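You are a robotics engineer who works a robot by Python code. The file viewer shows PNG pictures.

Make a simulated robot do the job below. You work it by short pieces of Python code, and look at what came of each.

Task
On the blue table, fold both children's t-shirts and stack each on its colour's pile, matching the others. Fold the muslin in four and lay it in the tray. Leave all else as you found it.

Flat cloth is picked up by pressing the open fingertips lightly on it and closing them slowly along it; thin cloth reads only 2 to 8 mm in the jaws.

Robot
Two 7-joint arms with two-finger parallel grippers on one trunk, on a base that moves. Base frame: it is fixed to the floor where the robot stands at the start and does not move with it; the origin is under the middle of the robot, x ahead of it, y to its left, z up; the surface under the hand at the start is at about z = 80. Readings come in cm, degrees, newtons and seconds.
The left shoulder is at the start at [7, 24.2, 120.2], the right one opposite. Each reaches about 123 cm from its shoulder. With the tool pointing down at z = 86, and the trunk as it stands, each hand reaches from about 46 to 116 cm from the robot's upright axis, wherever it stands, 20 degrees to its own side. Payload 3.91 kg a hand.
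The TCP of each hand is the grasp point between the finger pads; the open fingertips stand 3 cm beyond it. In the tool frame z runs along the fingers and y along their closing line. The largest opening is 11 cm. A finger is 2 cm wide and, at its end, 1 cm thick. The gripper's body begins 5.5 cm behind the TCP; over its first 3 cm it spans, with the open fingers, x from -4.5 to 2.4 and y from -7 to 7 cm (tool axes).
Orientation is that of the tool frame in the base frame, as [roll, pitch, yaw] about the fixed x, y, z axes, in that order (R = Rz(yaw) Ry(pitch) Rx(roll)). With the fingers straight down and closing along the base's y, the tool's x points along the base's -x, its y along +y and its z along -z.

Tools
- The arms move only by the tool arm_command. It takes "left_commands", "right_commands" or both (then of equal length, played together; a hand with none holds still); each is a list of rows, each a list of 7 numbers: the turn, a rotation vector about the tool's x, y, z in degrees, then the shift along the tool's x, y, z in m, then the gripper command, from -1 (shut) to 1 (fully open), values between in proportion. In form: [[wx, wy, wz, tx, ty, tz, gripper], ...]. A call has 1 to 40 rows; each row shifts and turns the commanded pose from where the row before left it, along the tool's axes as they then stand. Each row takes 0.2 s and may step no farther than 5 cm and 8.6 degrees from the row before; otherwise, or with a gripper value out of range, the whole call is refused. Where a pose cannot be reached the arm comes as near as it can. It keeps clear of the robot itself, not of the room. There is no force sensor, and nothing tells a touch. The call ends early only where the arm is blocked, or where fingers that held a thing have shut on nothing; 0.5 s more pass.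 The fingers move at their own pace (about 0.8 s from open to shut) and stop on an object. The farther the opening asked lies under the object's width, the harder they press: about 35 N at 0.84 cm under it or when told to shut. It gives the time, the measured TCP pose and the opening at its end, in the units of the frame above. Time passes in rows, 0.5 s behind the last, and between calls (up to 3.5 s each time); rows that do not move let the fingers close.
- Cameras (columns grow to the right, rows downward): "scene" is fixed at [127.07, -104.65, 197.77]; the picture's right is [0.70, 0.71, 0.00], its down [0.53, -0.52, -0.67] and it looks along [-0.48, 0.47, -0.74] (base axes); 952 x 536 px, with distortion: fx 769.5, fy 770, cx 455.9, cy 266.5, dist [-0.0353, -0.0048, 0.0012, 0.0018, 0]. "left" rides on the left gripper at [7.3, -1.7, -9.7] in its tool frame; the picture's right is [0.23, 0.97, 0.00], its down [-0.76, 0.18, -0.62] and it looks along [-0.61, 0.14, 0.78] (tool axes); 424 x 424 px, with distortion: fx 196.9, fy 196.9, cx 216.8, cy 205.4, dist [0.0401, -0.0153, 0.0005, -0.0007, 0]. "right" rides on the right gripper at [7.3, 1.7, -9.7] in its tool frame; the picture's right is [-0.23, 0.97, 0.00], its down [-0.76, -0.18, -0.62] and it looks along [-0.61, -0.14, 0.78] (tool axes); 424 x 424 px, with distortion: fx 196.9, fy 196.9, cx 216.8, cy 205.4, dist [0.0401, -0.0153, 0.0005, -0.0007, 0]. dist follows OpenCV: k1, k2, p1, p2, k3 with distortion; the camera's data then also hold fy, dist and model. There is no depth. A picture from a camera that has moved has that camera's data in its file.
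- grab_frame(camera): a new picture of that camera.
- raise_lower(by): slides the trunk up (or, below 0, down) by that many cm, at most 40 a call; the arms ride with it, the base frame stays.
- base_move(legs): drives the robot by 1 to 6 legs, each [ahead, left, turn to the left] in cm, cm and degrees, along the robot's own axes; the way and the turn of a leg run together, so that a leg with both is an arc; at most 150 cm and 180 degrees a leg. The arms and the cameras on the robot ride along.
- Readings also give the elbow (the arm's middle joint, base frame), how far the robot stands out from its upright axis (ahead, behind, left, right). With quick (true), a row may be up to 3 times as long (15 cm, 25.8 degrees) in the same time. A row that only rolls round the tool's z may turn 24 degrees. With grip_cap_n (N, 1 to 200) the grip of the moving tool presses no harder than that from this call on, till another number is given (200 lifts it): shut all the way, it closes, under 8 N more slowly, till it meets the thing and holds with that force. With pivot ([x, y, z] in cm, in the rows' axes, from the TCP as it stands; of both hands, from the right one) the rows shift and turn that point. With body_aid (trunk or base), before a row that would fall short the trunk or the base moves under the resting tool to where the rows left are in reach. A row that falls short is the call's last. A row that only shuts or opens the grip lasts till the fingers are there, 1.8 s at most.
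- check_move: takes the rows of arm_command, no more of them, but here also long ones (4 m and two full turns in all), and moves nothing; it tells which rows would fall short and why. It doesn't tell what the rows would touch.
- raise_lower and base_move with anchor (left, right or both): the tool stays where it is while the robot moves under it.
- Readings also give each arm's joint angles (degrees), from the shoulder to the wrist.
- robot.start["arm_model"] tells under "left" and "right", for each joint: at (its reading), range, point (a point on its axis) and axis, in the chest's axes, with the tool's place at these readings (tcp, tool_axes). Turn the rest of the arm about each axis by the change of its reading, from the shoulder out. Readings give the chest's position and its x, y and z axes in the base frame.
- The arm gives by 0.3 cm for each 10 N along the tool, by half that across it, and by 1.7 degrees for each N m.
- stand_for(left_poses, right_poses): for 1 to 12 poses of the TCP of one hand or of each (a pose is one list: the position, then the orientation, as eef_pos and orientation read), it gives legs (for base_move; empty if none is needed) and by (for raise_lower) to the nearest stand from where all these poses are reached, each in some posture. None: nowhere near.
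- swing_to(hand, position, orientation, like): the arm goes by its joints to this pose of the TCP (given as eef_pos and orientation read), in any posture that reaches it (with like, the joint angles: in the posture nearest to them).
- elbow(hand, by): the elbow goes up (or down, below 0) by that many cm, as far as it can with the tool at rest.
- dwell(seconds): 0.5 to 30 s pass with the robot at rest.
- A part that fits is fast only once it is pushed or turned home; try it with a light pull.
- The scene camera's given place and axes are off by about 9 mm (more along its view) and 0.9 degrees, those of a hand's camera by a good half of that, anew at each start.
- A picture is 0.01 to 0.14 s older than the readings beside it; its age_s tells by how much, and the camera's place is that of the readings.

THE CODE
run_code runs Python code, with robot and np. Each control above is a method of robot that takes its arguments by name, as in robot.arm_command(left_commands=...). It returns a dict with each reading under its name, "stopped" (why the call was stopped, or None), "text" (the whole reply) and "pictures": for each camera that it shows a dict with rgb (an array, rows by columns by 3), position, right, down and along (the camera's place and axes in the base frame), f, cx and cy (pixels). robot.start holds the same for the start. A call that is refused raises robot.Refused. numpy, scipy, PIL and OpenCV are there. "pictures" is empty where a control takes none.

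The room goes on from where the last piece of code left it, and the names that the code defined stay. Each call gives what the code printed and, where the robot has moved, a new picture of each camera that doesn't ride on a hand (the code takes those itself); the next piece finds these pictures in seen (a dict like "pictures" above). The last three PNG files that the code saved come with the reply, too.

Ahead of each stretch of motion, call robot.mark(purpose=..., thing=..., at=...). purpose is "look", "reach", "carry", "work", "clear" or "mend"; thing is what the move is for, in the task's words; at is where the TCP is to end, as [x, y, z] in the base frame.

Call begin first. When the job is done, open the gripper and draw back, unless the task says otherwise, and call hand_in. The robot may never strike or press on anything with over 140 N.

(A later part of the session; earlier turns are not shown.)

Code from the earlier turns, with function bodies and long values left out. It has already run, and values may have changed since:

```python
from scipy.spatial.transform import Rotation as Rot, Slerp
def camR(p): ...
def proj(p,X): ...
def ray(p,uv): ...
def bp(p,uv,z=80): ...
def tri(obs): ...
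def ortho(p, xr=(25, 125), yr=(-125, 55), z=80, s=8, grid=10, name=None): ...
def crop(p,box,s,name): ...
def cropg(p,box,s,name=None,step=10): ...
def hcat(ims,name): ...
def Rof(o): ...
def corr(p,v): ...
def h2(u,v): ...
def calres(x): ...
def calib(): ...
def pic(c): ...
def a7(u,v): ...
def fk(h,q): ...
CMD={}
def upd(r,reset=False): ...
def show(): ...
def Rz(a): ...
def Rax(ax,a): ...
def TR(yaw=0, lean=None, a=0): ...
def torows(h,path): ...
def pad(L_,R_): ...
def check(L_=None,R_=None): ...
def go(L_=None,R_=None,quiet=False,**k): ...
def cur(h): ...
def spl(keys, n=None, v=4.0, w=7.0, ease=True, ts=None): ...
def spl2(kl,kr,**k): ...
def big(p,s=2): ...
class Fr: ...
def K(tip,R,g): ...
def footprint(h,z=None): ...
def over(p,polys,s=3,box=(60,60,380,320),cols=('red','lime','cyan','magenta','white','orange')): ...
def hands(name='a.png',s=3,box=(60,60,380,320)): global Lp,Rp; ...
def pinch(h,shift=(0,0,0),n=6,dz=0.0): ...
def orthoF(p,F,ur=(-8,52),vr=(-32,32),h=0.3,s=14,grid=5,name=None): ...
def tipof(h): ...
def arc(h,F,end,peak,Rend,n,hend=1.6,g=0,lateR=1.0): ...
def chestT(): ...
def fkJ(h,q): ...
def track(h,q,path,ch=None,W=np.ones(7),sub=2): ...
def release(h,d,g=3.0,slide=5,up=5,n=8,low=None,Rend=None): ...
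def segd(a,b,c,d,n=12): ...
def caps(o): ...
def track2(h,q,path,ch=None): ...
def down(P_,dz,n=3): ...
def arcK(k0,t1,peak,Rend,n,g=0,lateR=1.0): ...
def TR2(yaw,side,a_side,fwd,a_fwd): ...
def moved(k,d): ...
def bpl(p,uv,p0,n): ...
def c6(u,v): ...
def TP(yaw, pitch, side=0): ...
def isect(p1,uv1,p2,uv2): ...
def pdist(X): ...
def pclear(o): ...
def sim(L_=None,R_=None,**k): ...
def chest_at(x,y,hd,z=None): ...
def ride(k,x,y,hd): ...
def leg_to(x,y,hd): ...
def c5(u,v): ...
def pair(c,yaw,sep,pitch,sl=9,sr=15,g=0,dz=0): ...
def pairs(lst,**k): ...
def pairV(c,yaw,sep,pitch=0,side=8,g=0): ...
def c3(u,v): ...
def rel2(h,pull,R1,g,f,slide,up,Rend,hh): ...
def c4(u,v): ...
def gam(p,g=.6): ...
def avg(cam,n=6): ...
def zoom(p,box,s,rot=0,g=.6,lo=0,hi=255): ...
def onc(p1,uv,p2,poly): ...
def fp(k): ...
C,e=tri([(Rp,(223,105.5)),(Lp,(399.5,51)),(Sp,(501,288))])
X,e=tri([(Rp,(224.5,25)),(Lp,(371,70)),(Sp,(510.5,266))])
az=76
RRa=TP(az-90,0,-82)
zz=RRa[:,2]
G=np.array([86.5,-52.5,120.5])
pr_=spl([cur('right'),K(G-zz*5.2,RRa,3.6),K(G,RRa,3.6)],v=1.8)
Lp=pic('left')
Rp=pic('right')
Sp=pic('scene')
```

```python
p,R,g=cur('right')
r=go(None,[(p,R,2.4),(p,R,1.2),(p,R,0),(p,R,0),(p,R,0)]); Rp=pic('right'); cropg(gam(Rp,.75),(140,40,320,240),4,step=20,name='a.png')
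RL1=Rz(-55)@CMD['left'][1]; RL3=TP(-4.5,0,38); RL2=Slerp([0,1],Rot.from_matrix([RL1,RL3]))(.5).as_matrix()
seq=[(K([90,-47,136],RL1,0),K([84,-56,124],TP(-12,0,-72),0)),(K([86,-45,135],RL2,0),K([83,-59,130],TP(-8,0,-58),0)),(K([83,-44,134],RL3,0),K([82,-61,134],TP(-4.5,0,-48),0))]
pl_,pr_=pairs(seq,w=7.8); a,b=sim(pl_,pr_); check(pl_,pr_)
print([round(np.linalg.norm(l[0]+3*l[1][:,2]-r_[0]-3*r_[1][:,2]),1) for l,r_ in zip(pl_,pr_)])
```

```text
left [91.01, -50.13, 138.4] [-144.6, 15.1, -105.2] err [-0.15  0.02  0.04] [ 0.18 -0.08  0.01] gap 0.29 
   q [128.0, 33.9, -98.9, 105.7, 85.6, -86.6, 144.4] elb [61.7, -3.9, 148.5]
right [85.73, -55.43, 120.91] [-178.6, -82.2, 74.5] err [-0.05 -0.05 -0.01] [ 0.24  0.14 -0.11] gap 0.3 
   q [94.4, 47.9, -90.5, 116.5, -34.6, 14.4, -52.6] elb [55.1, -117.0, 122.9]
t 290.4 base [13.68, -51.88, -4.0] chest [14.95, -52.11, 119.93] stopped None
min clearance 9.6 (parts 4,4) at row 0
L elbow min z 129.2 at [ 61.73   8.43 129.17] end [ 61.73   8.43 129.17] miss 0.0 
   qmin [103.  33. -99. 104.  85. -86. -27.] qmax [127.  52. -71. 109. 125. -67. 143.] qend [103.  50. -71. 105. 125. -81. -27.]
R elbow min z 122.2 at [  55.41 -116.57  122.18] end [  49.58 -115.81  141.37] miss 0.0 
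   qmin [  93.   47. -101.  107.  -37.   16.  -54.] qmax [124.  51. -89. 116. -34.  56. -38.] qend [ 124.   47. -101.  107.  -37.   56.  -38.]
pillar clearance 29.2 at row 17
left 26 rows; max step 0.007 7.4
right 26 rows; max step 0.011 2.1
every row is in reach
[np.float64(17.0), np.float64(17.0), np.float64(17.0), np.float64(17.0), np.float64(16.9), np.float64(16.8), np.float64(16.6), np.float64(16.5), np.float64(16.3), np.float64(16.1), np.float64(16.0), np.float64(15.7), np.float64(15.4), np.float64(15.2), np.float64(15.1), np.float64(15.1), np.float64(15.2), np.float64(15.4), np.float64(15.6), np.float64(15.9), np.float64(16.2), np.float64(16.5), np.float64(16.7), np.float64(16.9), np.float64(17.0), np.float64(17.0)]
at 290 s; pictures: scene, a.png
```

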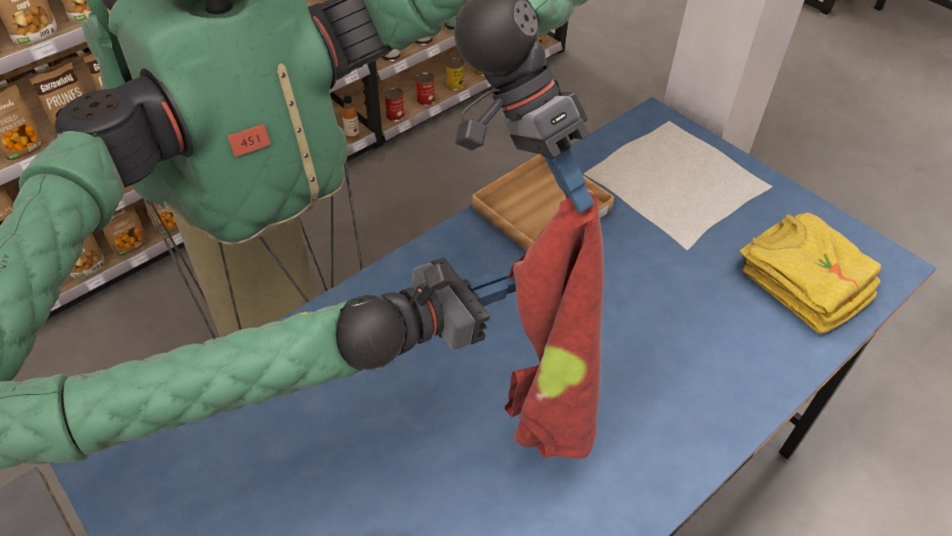

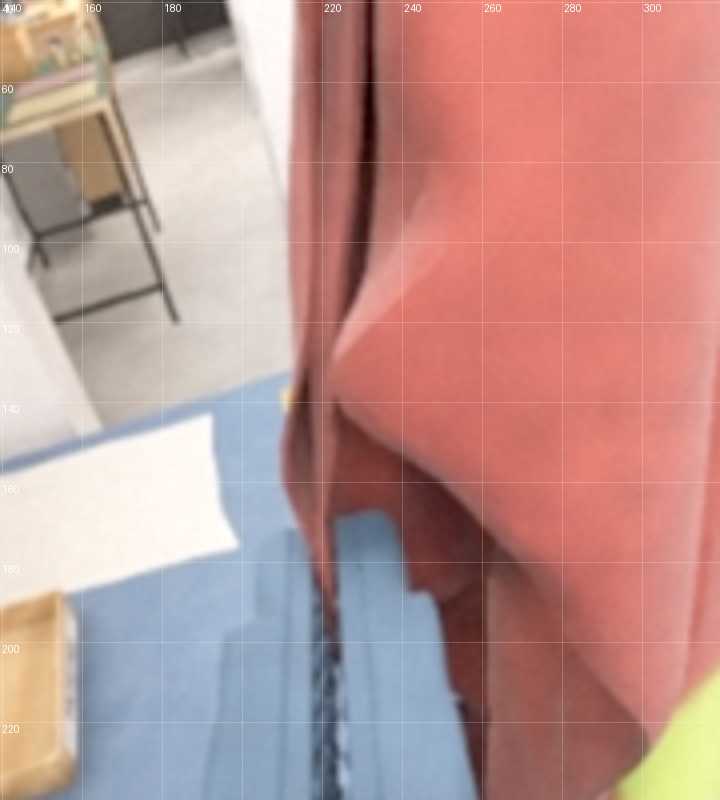

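```python
robot.mark(purpose='work',thing='red t-shirt (unroll it between the hands)',at=list(pr_[-1][0]))
r=go(pl_,pr_); Lp=pic('left');Rp=pic('right');Sp=pic('scene'); hcat([big(gam(Lp,.7),2),big(gam(Rp,.7),2)],'a.png'); cropg(gam(Sp,.7),(360,120,680,480),3,name='c.png',step=40)
```

```text
left [83.02, -42.0, 136.31] [-180.0, 38.3, 85.6] err [-0.12  0.16 -0.05] [-0.3   0.02  0.1 ] gap 0.29 
   q [102.7, 51.0, -70.2, 106.9, 125.0, -81.1, -26.4] elb [60.9, 8.9, 129.4]
right [81.86, -63.06, 136.0] [-179.9, -48.1, 85.4] err [ 0.03  0.16 -0.01] [ 0.1   0.06 -0.03] gap 0.3 
   q [124.8, 47.4, -101.5, 108.2, -37.2, 55.3, -36.6] elb [49.0, -116.2, 142.0]
t 296.1 base [13.68, -51.88, -4.0] chest [14.9, -51.98, 120.04] stopped None
at 297 s; pictures: scene, a.png, c.png
```

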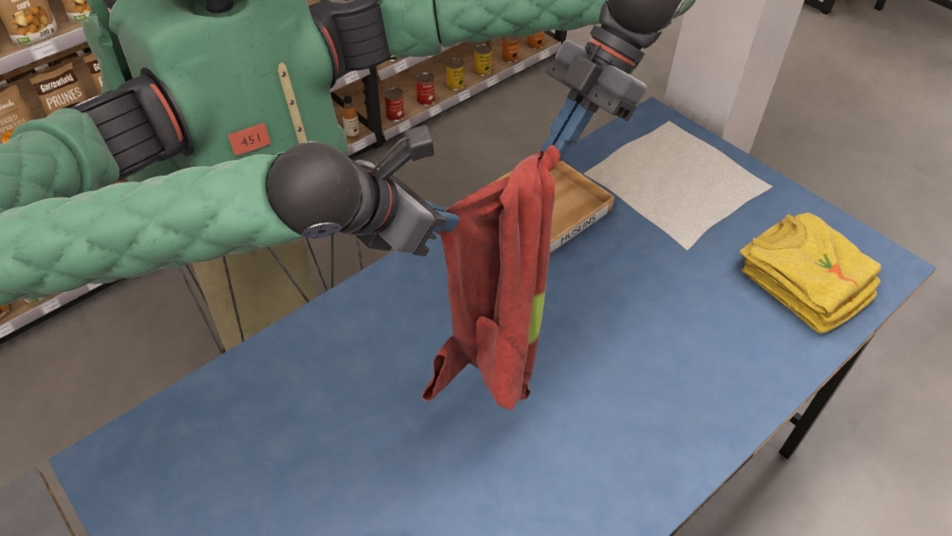

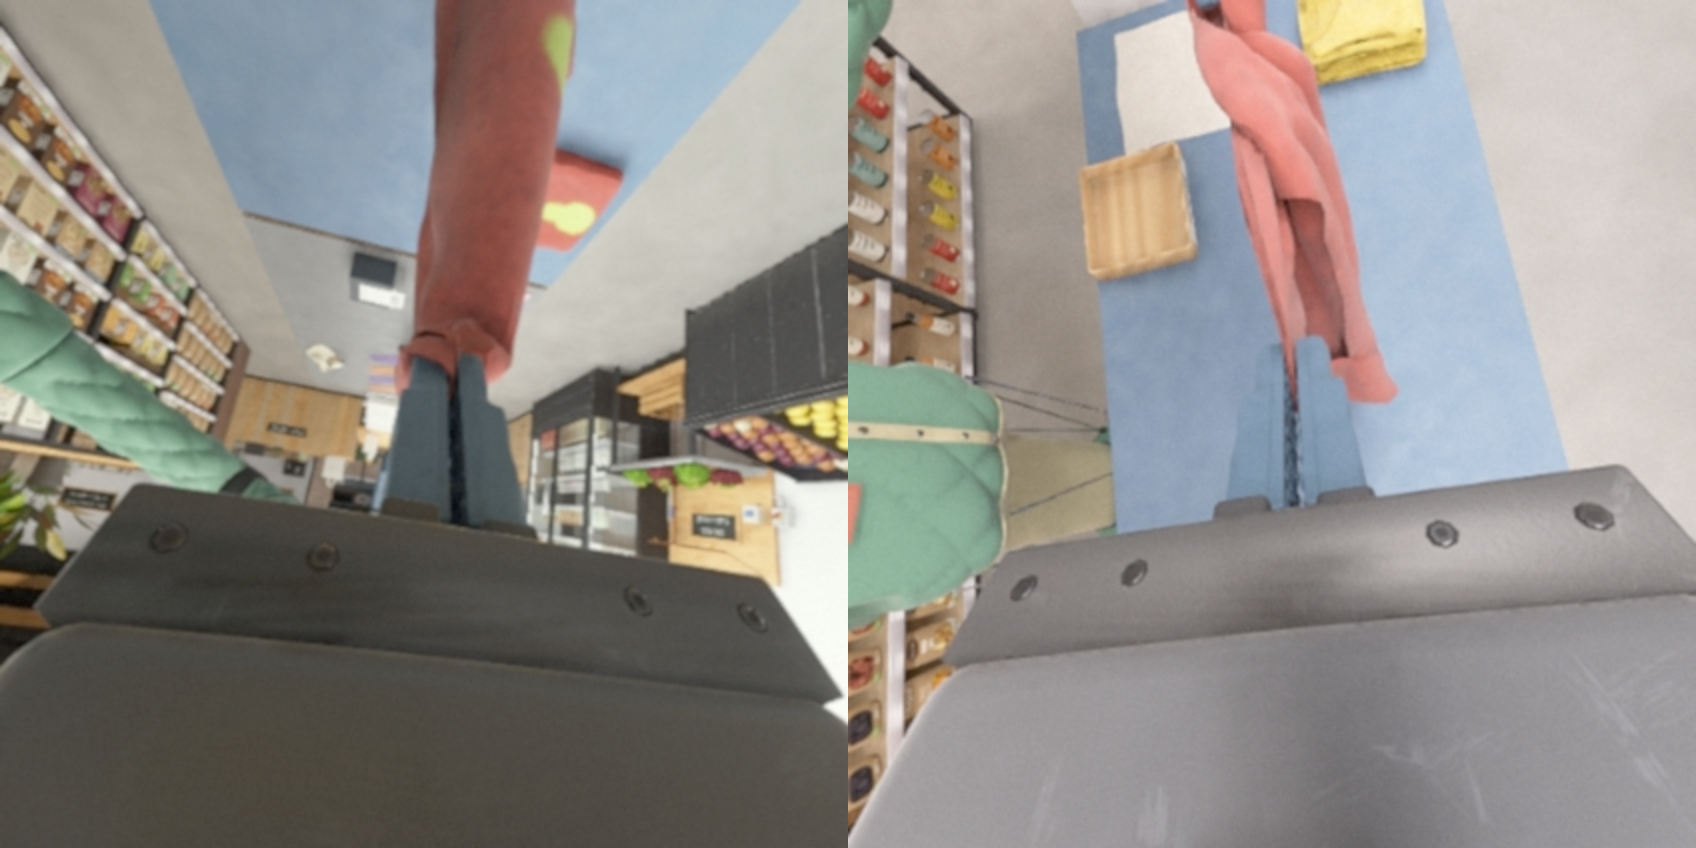

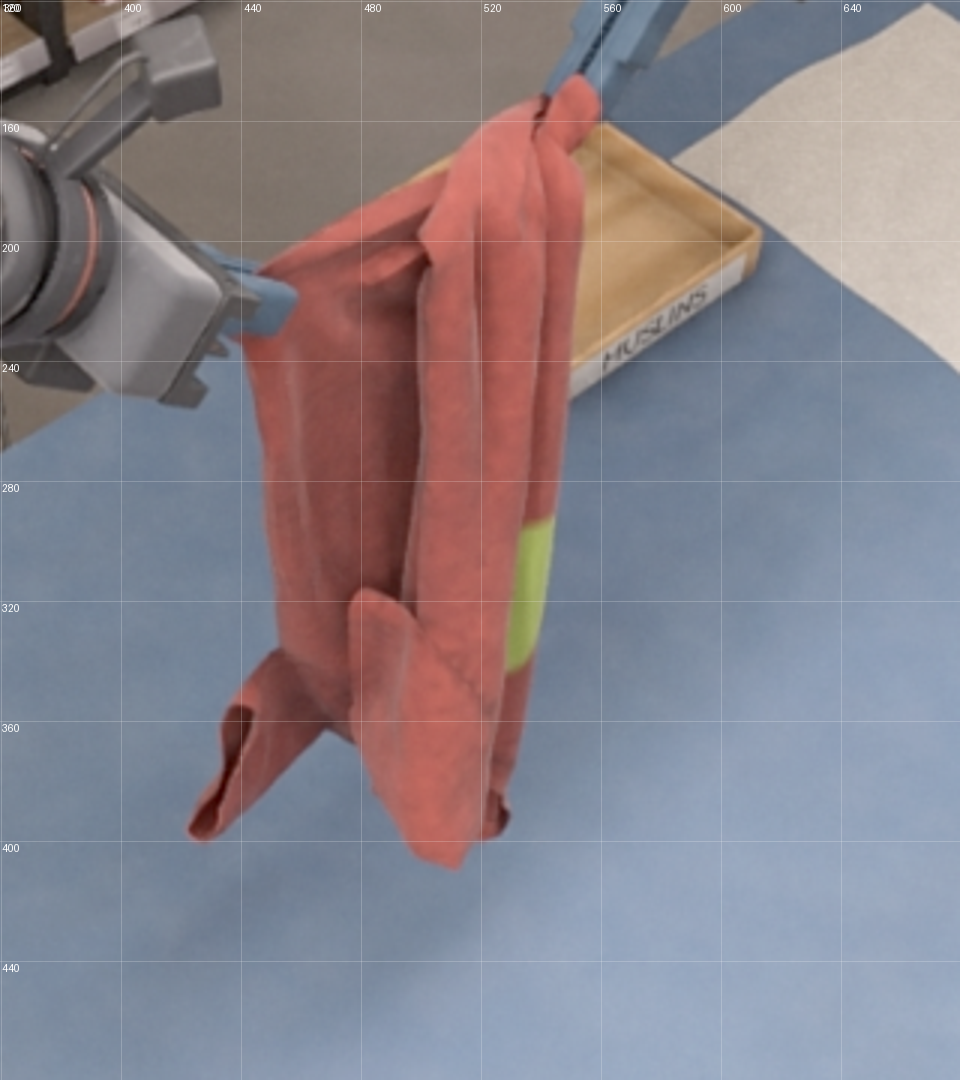

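```python
RRh=TP(-4.5,0,-55)
seq=[(K([84,-45,127],TP(-4.5,0,50),0),K([83,-58,137],TP(-4.5,0,-52),0)),(K([85,-49,124],TP(-4.5,0,58),0),K([84,-56,139],RRh,0))]
pl_,pr_=pairs(seq,v=2.5)
e=pl_[-1]; pl_+=[(e[0],e[1],2),(e[0],e[1],3.5),(e[0],e[1],4)]
pl_+=spl([pl_[-1],K([84.5,-41,125],TP(-4.5,0,62),4),K([83,-33,117],TP(-4.5,0,70),4)],v=3)
a,b=sim(pl_,pr_); check(pl_,pr_)
robot.mark(purpose='reach',thing='red t-shirt (left hem corner)',at=[84,-45,106])
r=go(pl_,pr_)
```

```text
min clearance 12.8 (parts 2,5) at row 6
L elbow min z 114.0 at [ 47.76  19.8  114.05] end [ 47.76  19.8  114.05] miss 0.0 
   qmin [ 70.  50. -71. 106. 125. -80. -60.] qmax [101.  69. -61. 112. 144. -58. -28.] qend [ 70.  69. -61. 112. 144. -58. -60.]
R elbow min z 141.7 at [  49.6  -115.53  141.66] end [  52.38 -112.8   142.37] miss 0.0 
   qmin [ 122.   43. -101.  103.  -37.   52.  -38.] qmax [124.  47. -98. 107. -33.  56. -38.] qend [122.  43. -98. 103. -33.  52. -38.]
pillar clearance 20.3 at row 18
left 19 rows; max step 0.03 3.5
right 19 rows; max step 0.012 1.3
every row is in reach
left [83.16, -30.23, 117.98] [179.5, 69.8, 85.3] err [-0.06 -0.04 -0.05] [ 0.19 -0.19  0.27] gap 3.99 
   q [71.3, 70.3, -61.7, 113.9, 144.4, -57.3, -60.3] elb [46.8, 20.0, 114.8]
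right [83.83, -58.31, 140.73] [-180.0, -54.9, 85.5] err [0.02 0.14 0.01] [-0.1   0.01  0.  ] gap 0.32 
   q [123.4, 43.1, -97.6, 103.6, -33.1, 51.6, -37.1] elb [51.9, -113.3, 142.6]
t 302.2 base [13.67, -51.88, -4.0] chest [14.85, -51.81, 119.84] stopped None
at 303 s; pictures: scene
```

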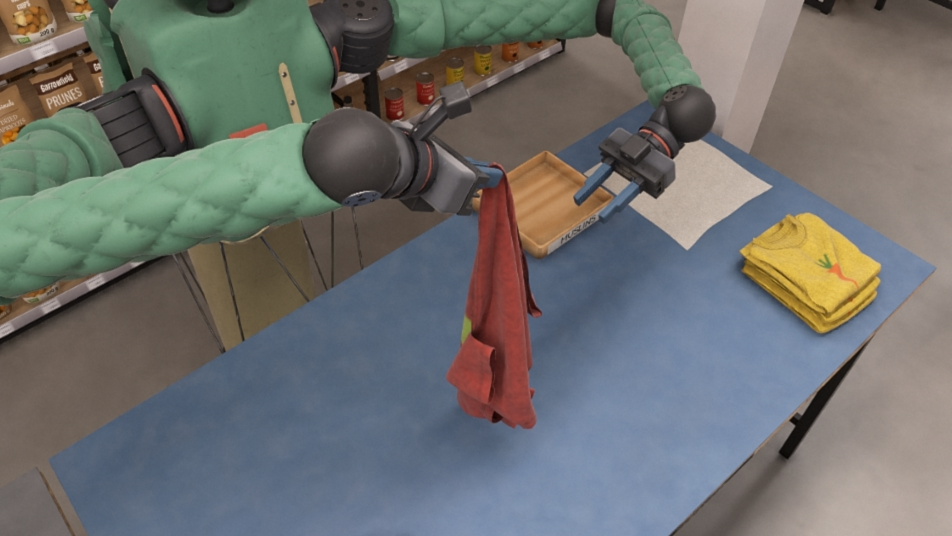

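```python
Lp=avg('left',2);Rp=avg('right',2);Sp=avg('scene',2); hcat([big(gam(Lp,.7),2),big(gam(Rp,.7),2)],'a.png'); cropg(gam(Sp,.7),(380,110,680,470),3,name='c.png',step=40)
```

```text
at 304 s; pictures: a.png, c.png
```

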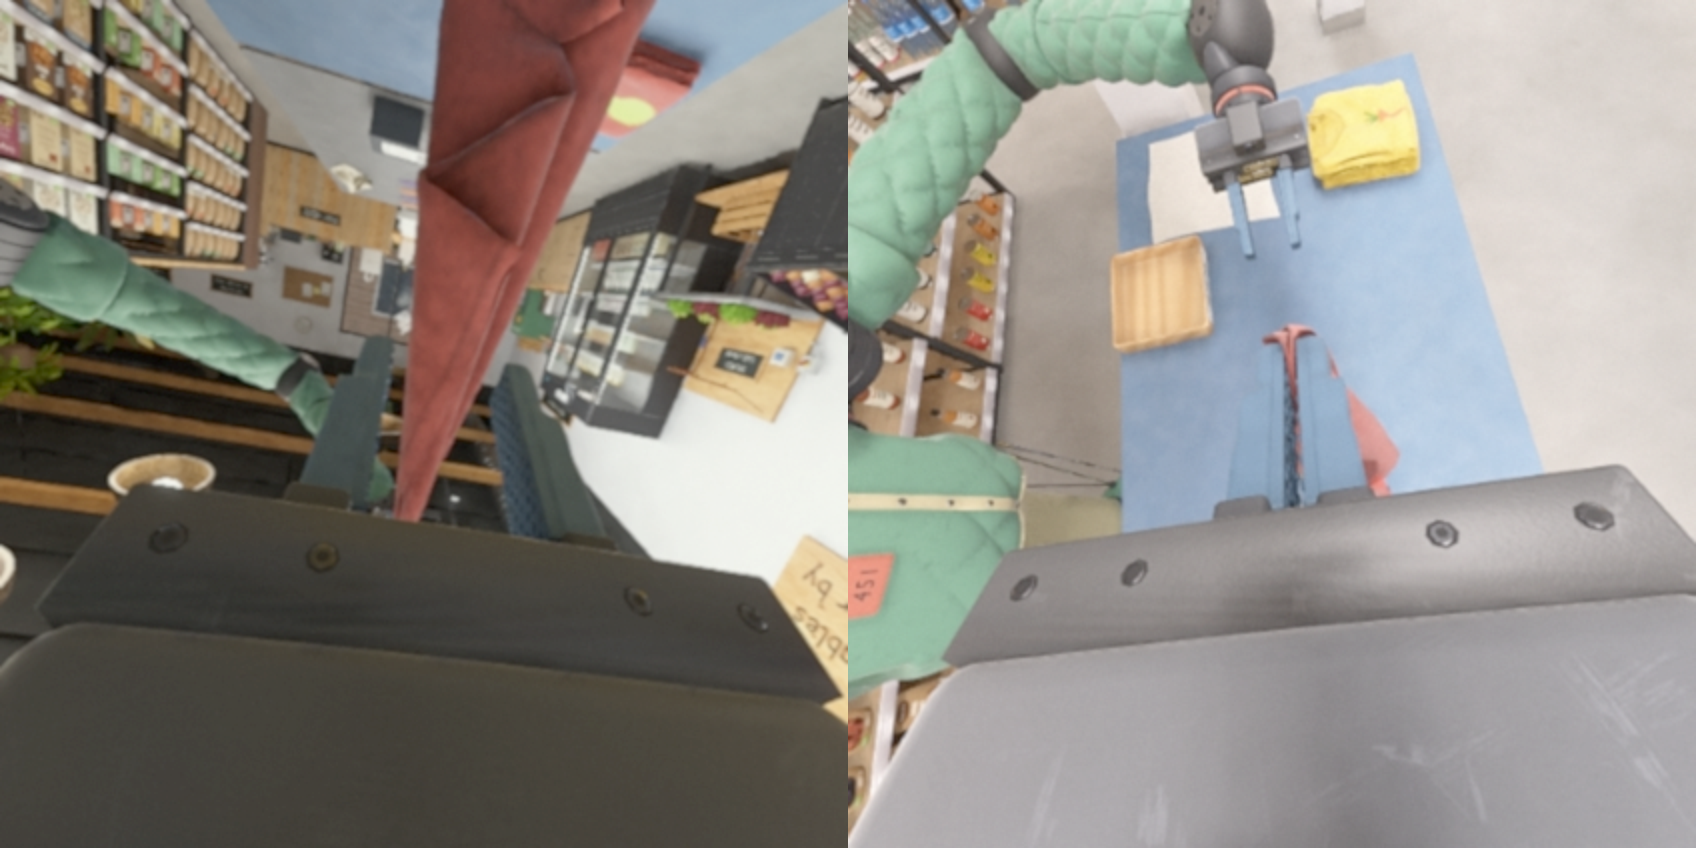

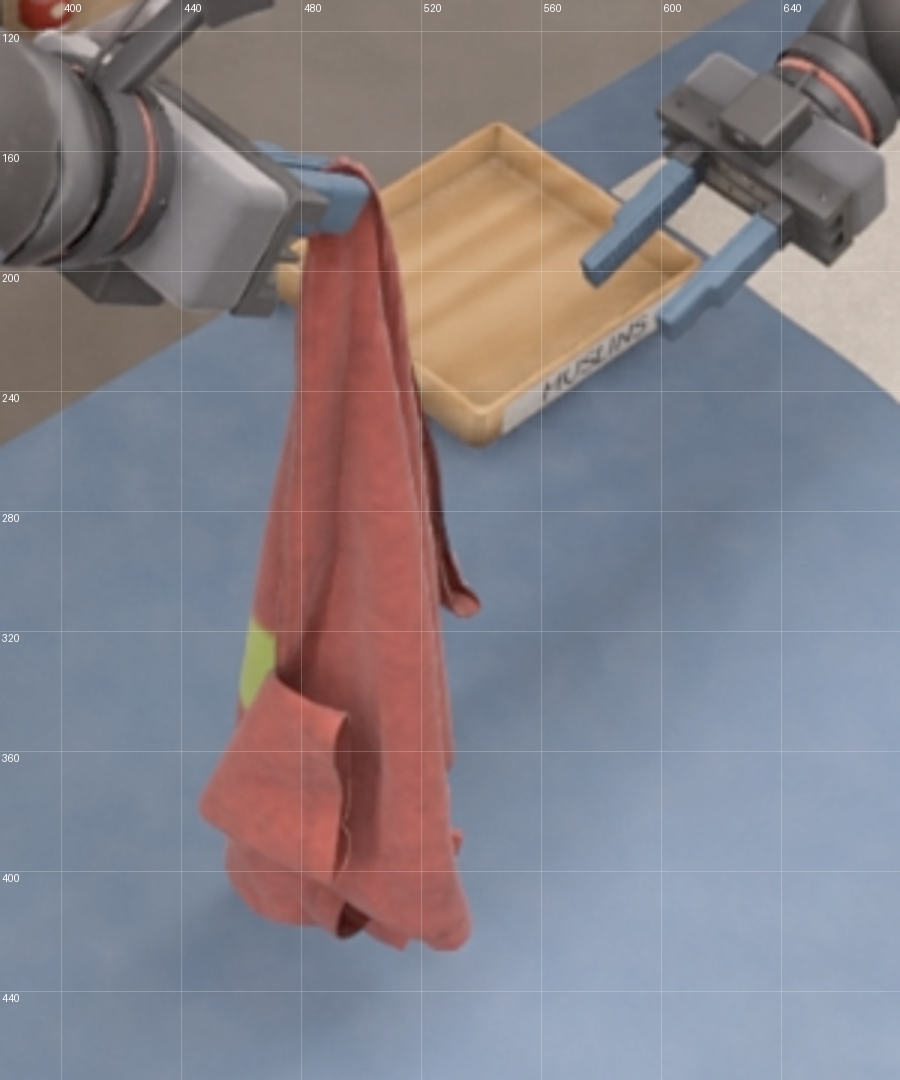

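```python
Lp=avg('left',4);Sp=avg('scene',4)
hcat([cropg(gam(Lp,.6),(195,0,335,190),6,step=10),cropg(gam(Sp,.7),(495,220,565,340),9,step=10)],'a.png')
for uv in [(258,122),(286,47),(212,88),(311,4)]:
    print(uv,tri([(Lp,uv),(Sp,(538,312))]))
```

```text
(258, 122) (array([ 87.12, -48.45, 110.2 ]), [np.float64(0.15553345458438173), np.float64(0.1555334545843501)])
(286, 47) (array([ 85.74, -44.06, 103.66]), [np.float64(1.3776047529430577), np.float64(1.377604752943053)])
(212, 88) (array([ 82.68, -45.72, 107.  ]), [np.float64(2.873846896298981), np.float64(2.8738468962989603)])
(311, 4) (array([ 85.57, -42.18, 101.25]), [np.float64(2.3434272732265162), np.float64(2.3434272732265278)])
at 304 s; pictures: a.png
```

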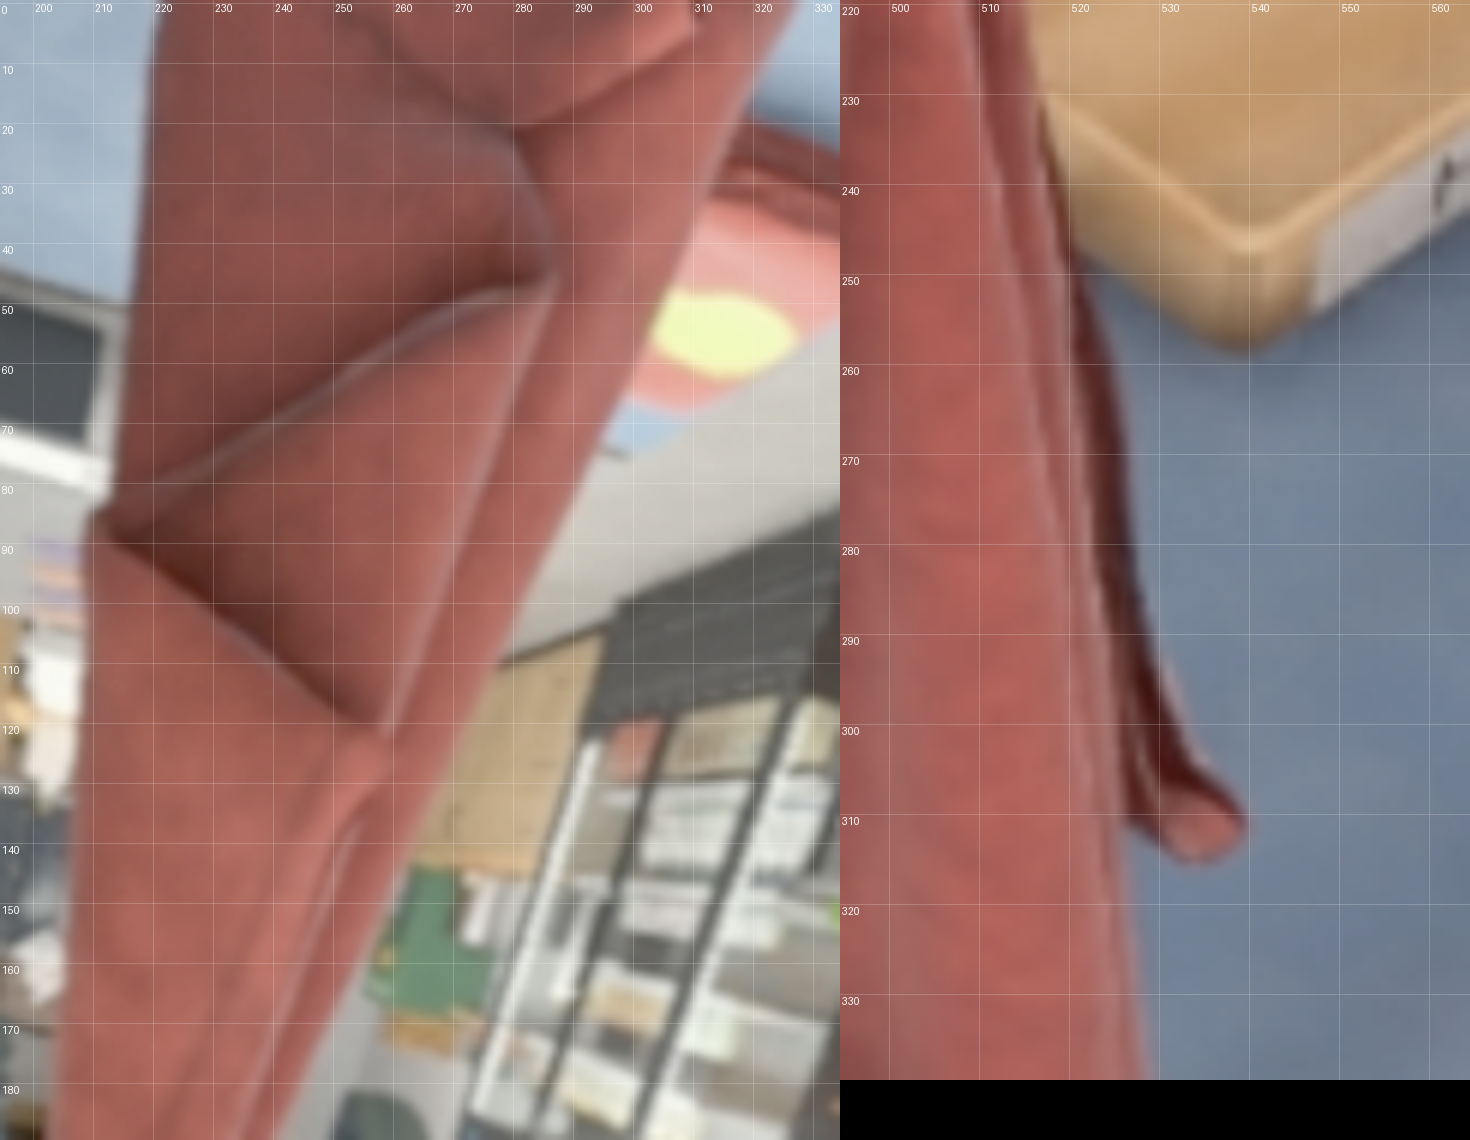

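```python
C0=np.array([87.1,-48.5,110.2]); t0=tipof('right'); R0R=CMD['right'][1]
for ang,T1 in [(55,[73,-57,140.]),(62,[70,-57,140.])]:
    T1=np.array(T1); C=T1+Rz(ang)@(C0-t0); az=ang+10; dirA=Rz(az)[:,0]; print('==',C)
    pr_=spl([cur('right'),K(T1,Rz(ang)@R0R,0)],n=16)
    RLa=TP(az-90,0,82)
    pl_=spl([cur('left'),K(C+dirA*7+[0,0,1.5],RLa,4)],n=16)
    a,b=sim(pl_,pr_); check(pl_,pr_)
```

```text
== [ 68.63 -50.16 111.2 ]
min clearance 27.4 (parts 5,5) at row 12
L elbow min z 107.2 at [ 52.07  16.   107.17] end [ 52.07  16.   107.17] miss 0.0 
   qmin [ 61.  61. -62. 112. 144. -59. -72.] qmax [ 71.  69. -60. 120. 154. -58. -60.] qend [ 61.  61. -60. 120. 154. -59. -72.]
R elbow min z 137.4 at [  59.59 -107.56  137.4 ] end [  59.59 -107.56  137.4 ] miss 0.0 
   qmin [111.  36. -97.  95. -32.  53. -72.] qmax [122.  43. -84. 102. -16.  92. -39.] qend [111.  36. -84.  95. -16.  92. -72.]
pillar clearance 20.2 at row 0
left 16 rows; max step 0.012 1.8
right 16 rows; max step 0.007 4.2
every row is in reach
== [ 64.83 -50.74 111.2 ]
min clearance 27.3 (parts 5,5) at row 11
L elbow min z 109.2 at [ 47.95  19.03 109.17] end [ 47.95  19.03 109.17] miss 0.0 
   qmin [ 61.  67. -62. 113. 144. -58. -71.] qmax [ 71.  69. -61. 129. 153. -48. -60.] qend [ 61.  67. -61. 129. 153. -48. -71.]
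R elbow min z 137.3 at [  59.98 -107.12  137.27] end [  59.98 -107.12  137.27] miss 0.0 
   qmin [111.  35. -97.  97. -32.  53. -74.] qmax [122.  43. -83. 102. -14.  96. -39.] qend [111.  35. -83.  97. -14.  96. -74.]
pillar clearance 20.0 at row 4
left 16 rows; max step 0.015 1.4
right 16 rows; max step 0.009 4.7
every row is in reach
at 304 s; pictures: scene
```

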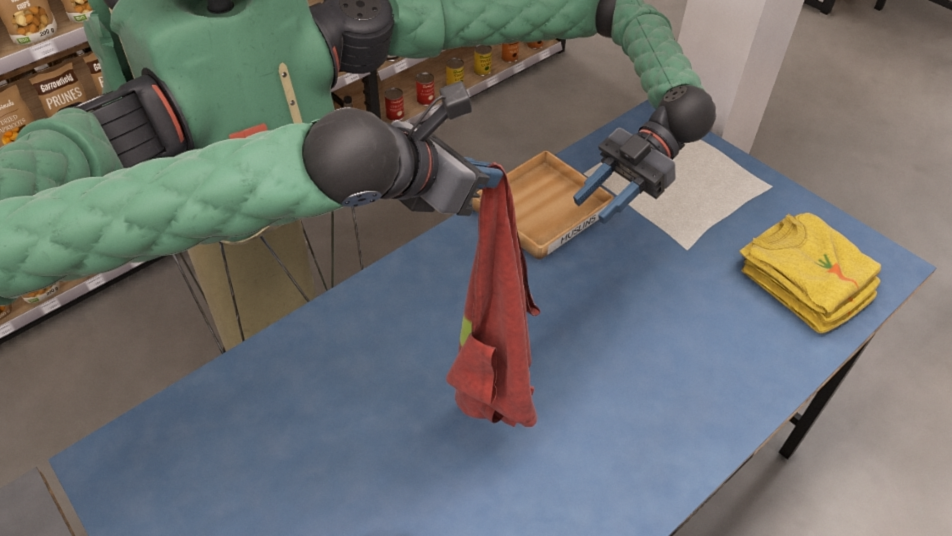

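```python
ang=58;T1=np.array([72,-57,140.5]); C=T1+Rz(ang)@(C0-t0); az=ang+10; dirA=Rz(az)[:,0]
pr_=spl([cur('right'),K(T1,Rz(ang)@R0R,0)],n=16); RLa=TP(az-90,0,78)
pl_=spl([cur('left'),K(C+dirA*7+[0,0,2],RLa,4)],n=16)
r=go(pl_,pr_)
```

```text
left [71.0, -41.26, 114.33] [177.9, 77.9, 66.2] err [-0.   -0.07  0.01] [-0.08 -0.44  0.25] gap 3.99 
   q [64.4, 64.7, -61.4, 125.4, 150.8, -54.5, -68.5] elb [50.1, 17.4, 110.4]
right [73.97, -58.6, 142.15] [-179.9, -55.1, 143.2] err [-0.01 -0.14 -0.07] [ 0.01  0.11 -0.22] gap 0.3 
   q [111.9, 35.5, -82.6, 96.9, -15.1, 93.1, -71.5] elb [59.6, -108.0, 137.7]
t 308.4 base [13.68, -51.88, -4.0] chest [14.89, -51.82, 120.01] stopped None
at 309 s; pictures: scene
```

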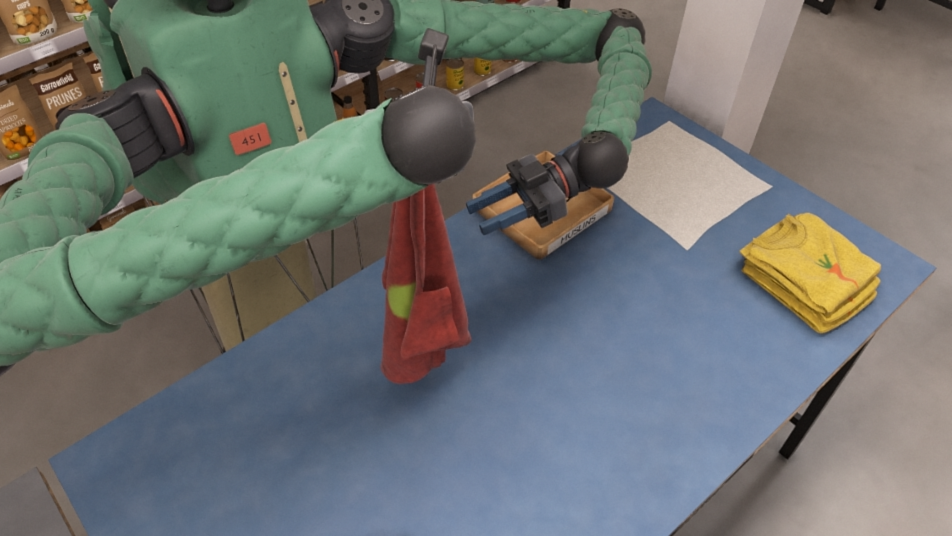

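```python
Lp=avg('left',3);Sp=avg('scene',3); print(proj(Lp,C),proj(Sp,C))
hcat([cropg(gam(Lp,.6),(130,0,320,230),5,step=10),cropg(gam(Sp,.7),(400,170,510,310),8,step=10)],'a.png')
```

```text
[221.02 142.38] [432.   239.74]
at 310 s; pictures: a.png
```

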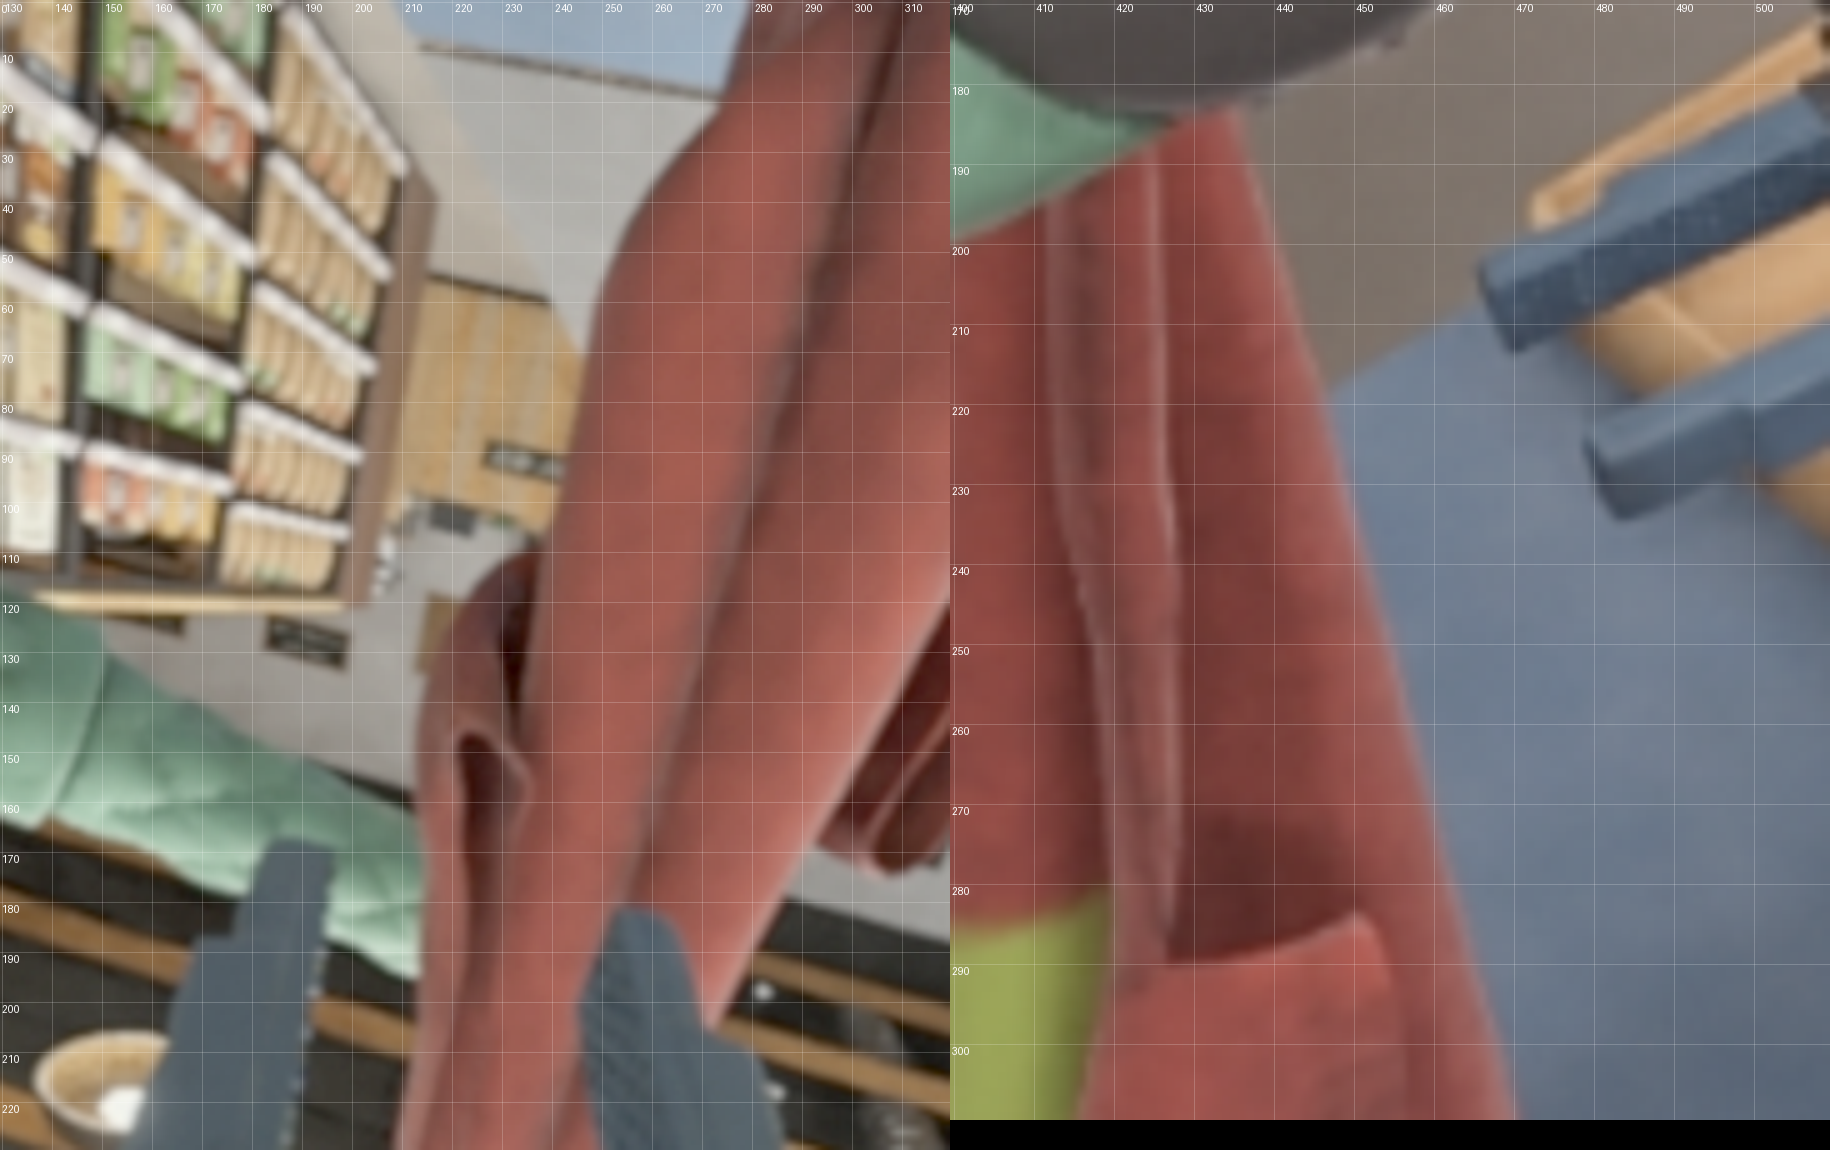

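```python
Fa=Fr(C[:2],az-180)   # u: into the cloth, v: to its left (toward the shirt's body)
for nm,uv,dep in [('outer ply',(213,160),1),('corner',(223,144.5),0),('inner ply',(235,157),0.3),('layer2 at corner',(237,140),.8),('layer2 below',(239,122),1),('layer2 edge',(247,140),0),('layer2 other side',(265,140),1),('seam',(226,118),4),('seam end',(235,109),5.5)]:
    X=bpl(Lp,uv,Fa(dep,0,0),Fa.u); print(nm,Fa.inv(X).round(2),X[2].round(2))
print(Fa.inv(tipof('left')),tipof('left')[2],Fa.v)
```

```text
outer ply [ 1.   -0.35] 113.84
corner [0.   0.25] 111.86
inner ply [0.3  1.83] 112.88
layer2 at corner [0.8  1.67] 111.22
layer2 below [1.   1.44] 109.52
layer2 edge [0.   2.53] 110.92
layer2 other side [1.   4.63] 110.63
seam [4.   0.35] 109.53
seam end [5.5  1.31] 108.39
[-7. -0.] 113.69999999999999 [ 0.93 -0.37  0.  ]
at 310 s; pictures: none, as the robot has not moved
```

```python
RLa=TP(az+9-90,0,80)
def FA(u,v,z): return np.r_[Fa(u,v,0)[:2],z]
pl_=spl([cur('left'),K(FA(-2,-1.3,110.5),RLa,3.2),K(FA(.8,-.65,110.1),RLa,3.2),K(FA(2.7,-.2,110.3),RLa,3.2),K(FA(3,.3,111.7),RLa,3.2)],v=1.5)
a,b=sim(pl_)
r=go(pl_); Lp=avg('left',2); cropg(gam(Lp,.6),(140,80,310,260),6,step=10,name='a.png')
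```

```text
min clearance 24.4 (parts 2,5) at row 10
L elbow min z 108.0 at [ 52.82  15.69 107.99] end [ 54.66  14.51 108.59] miss 0.0 
   qmin [ 62.  59. -69. 124. 138. -54. -68.] qmax [ 67.  65. -62. 132. 150. -34. -58.] qend [ 67.  59. -69. 132. 139. -34. -58.]
R elbow min z 137.5 at [  59.95 -107.19  137.49] end [  59.95 -107.19  137.49] miss 0.0 
   qmin [111.  35. -83.  96. -15.  94. -72.] qmax [111.  35. -83.  96. -15.  94. -72.] qend [111.  35. -83.  96. -15.  94. -72.]
pillar clearance 21.9 at row 3
left [67.14, -50.48, 112.22] [179.0, 80.1, 76.2] err [ 0.04 -0.07 -0.  ] [-0.14 -0.14  0.18] gap 3.19 
   q [66.5, 59.7, -68.7, 133.5, 138.5, -33.2, -57.6] elb [54.0, 14.6, 109.3]
right [73.97, -58.55, 142.14] [-179.9, -55.1, 143.2] err [-0.01 -0.09 -0.08] [ 0.01  0.11 -0.22] gap 0.3 
   q [111.9, 35.4, -82.7, 96.9, -15.1, 93.1, -71.5] elb [59.6, -107.9, 137.8]
t 312.3 base [13.67, -51.88, -4.0] chest [14.9, -51.86, 120.03] stopped None
at 314 s; pictures: scene, a.png
```

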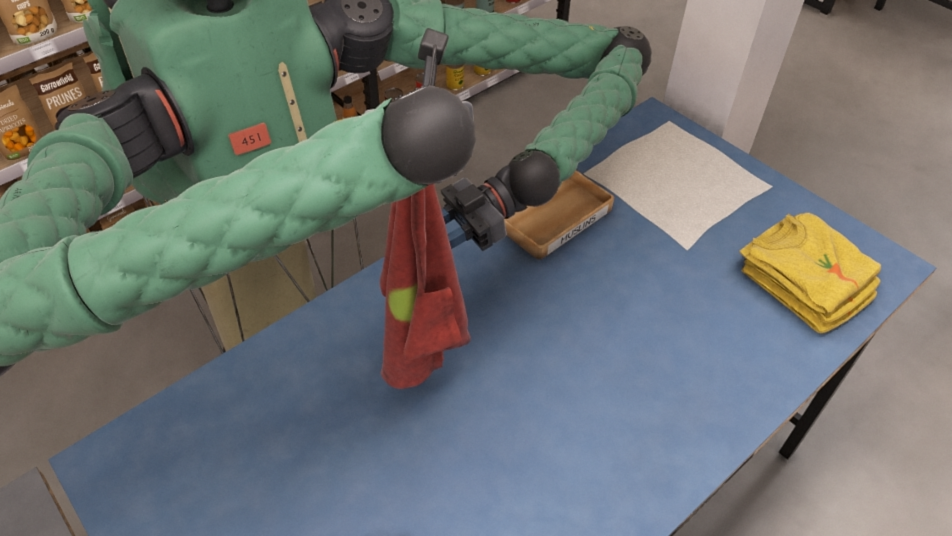

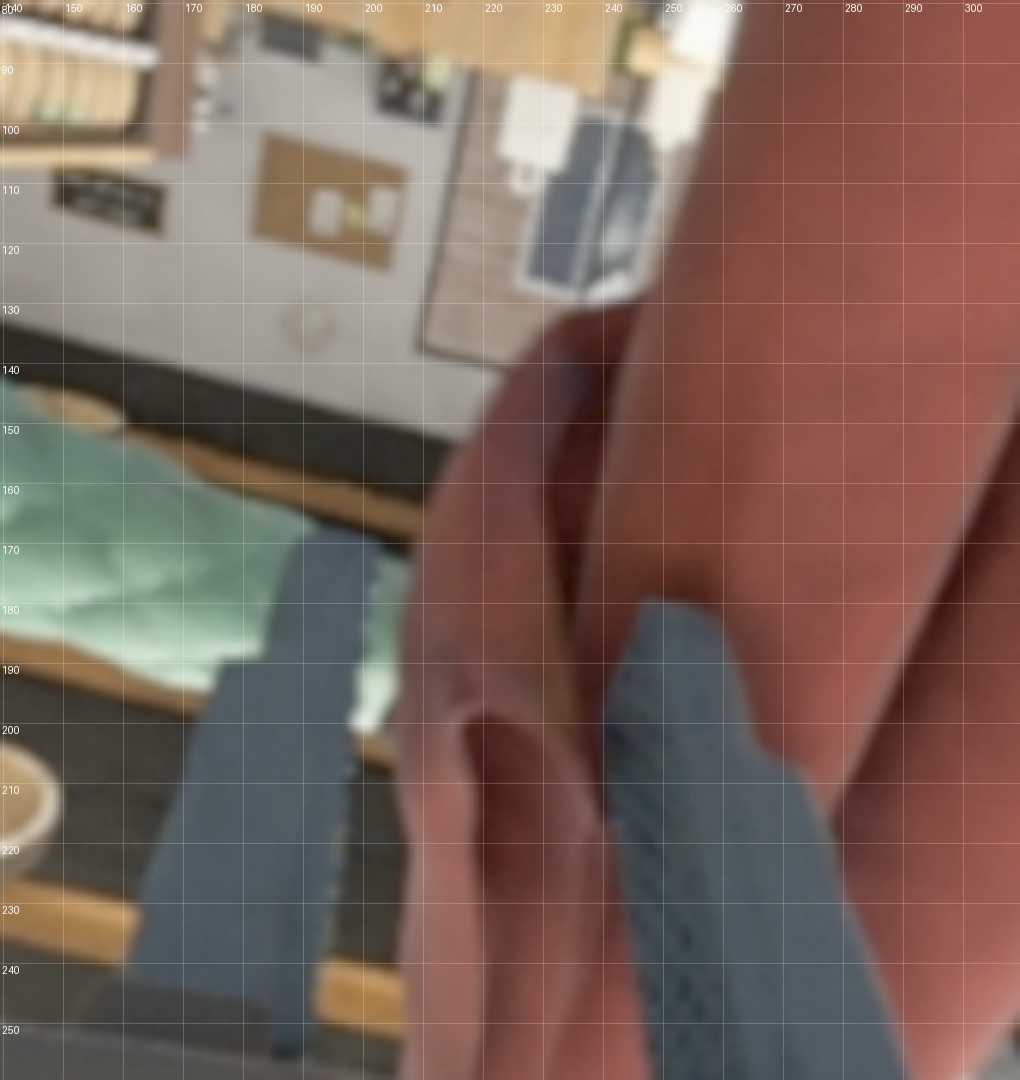

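```python
r=go(pinch('left',-0.9*Fa.v+0.3*Fa.u,n=4)); Lp=avg('left',2); cropg(gam(Lp,.6),(140,80,310,260),6,step=10,name='a.png')
```

```text
left [66.14, -50.38, 112.25] [180.0, 80.3, 77.1] err [-0.01 -0.03  0.03] [-0.29  0.07  0.1 ] gap 0.3 
   q [66.1, 60.2, -68.5, 134.6, 138.3, -32.5, -57.2] elb [53.6, 14.8, 109.2]
right [73.96, -58.57, 142.15] [-179.9, -55.1, 143.2] err [-0.02 -0.11 -0.07] [ 0.01  0.11 -0.22] gap 0.3 
   q [111.9, 35.5, -82.7, 96.9, -15.1, 93.1, -71.5] elb [59.6, -108.0, 137.8]
t 315.8 base [13.68, -51.88, -4.0] chest [14.88, -51.86, 120.03] stopped None
at 317 s; pictures: scene, a.png
```

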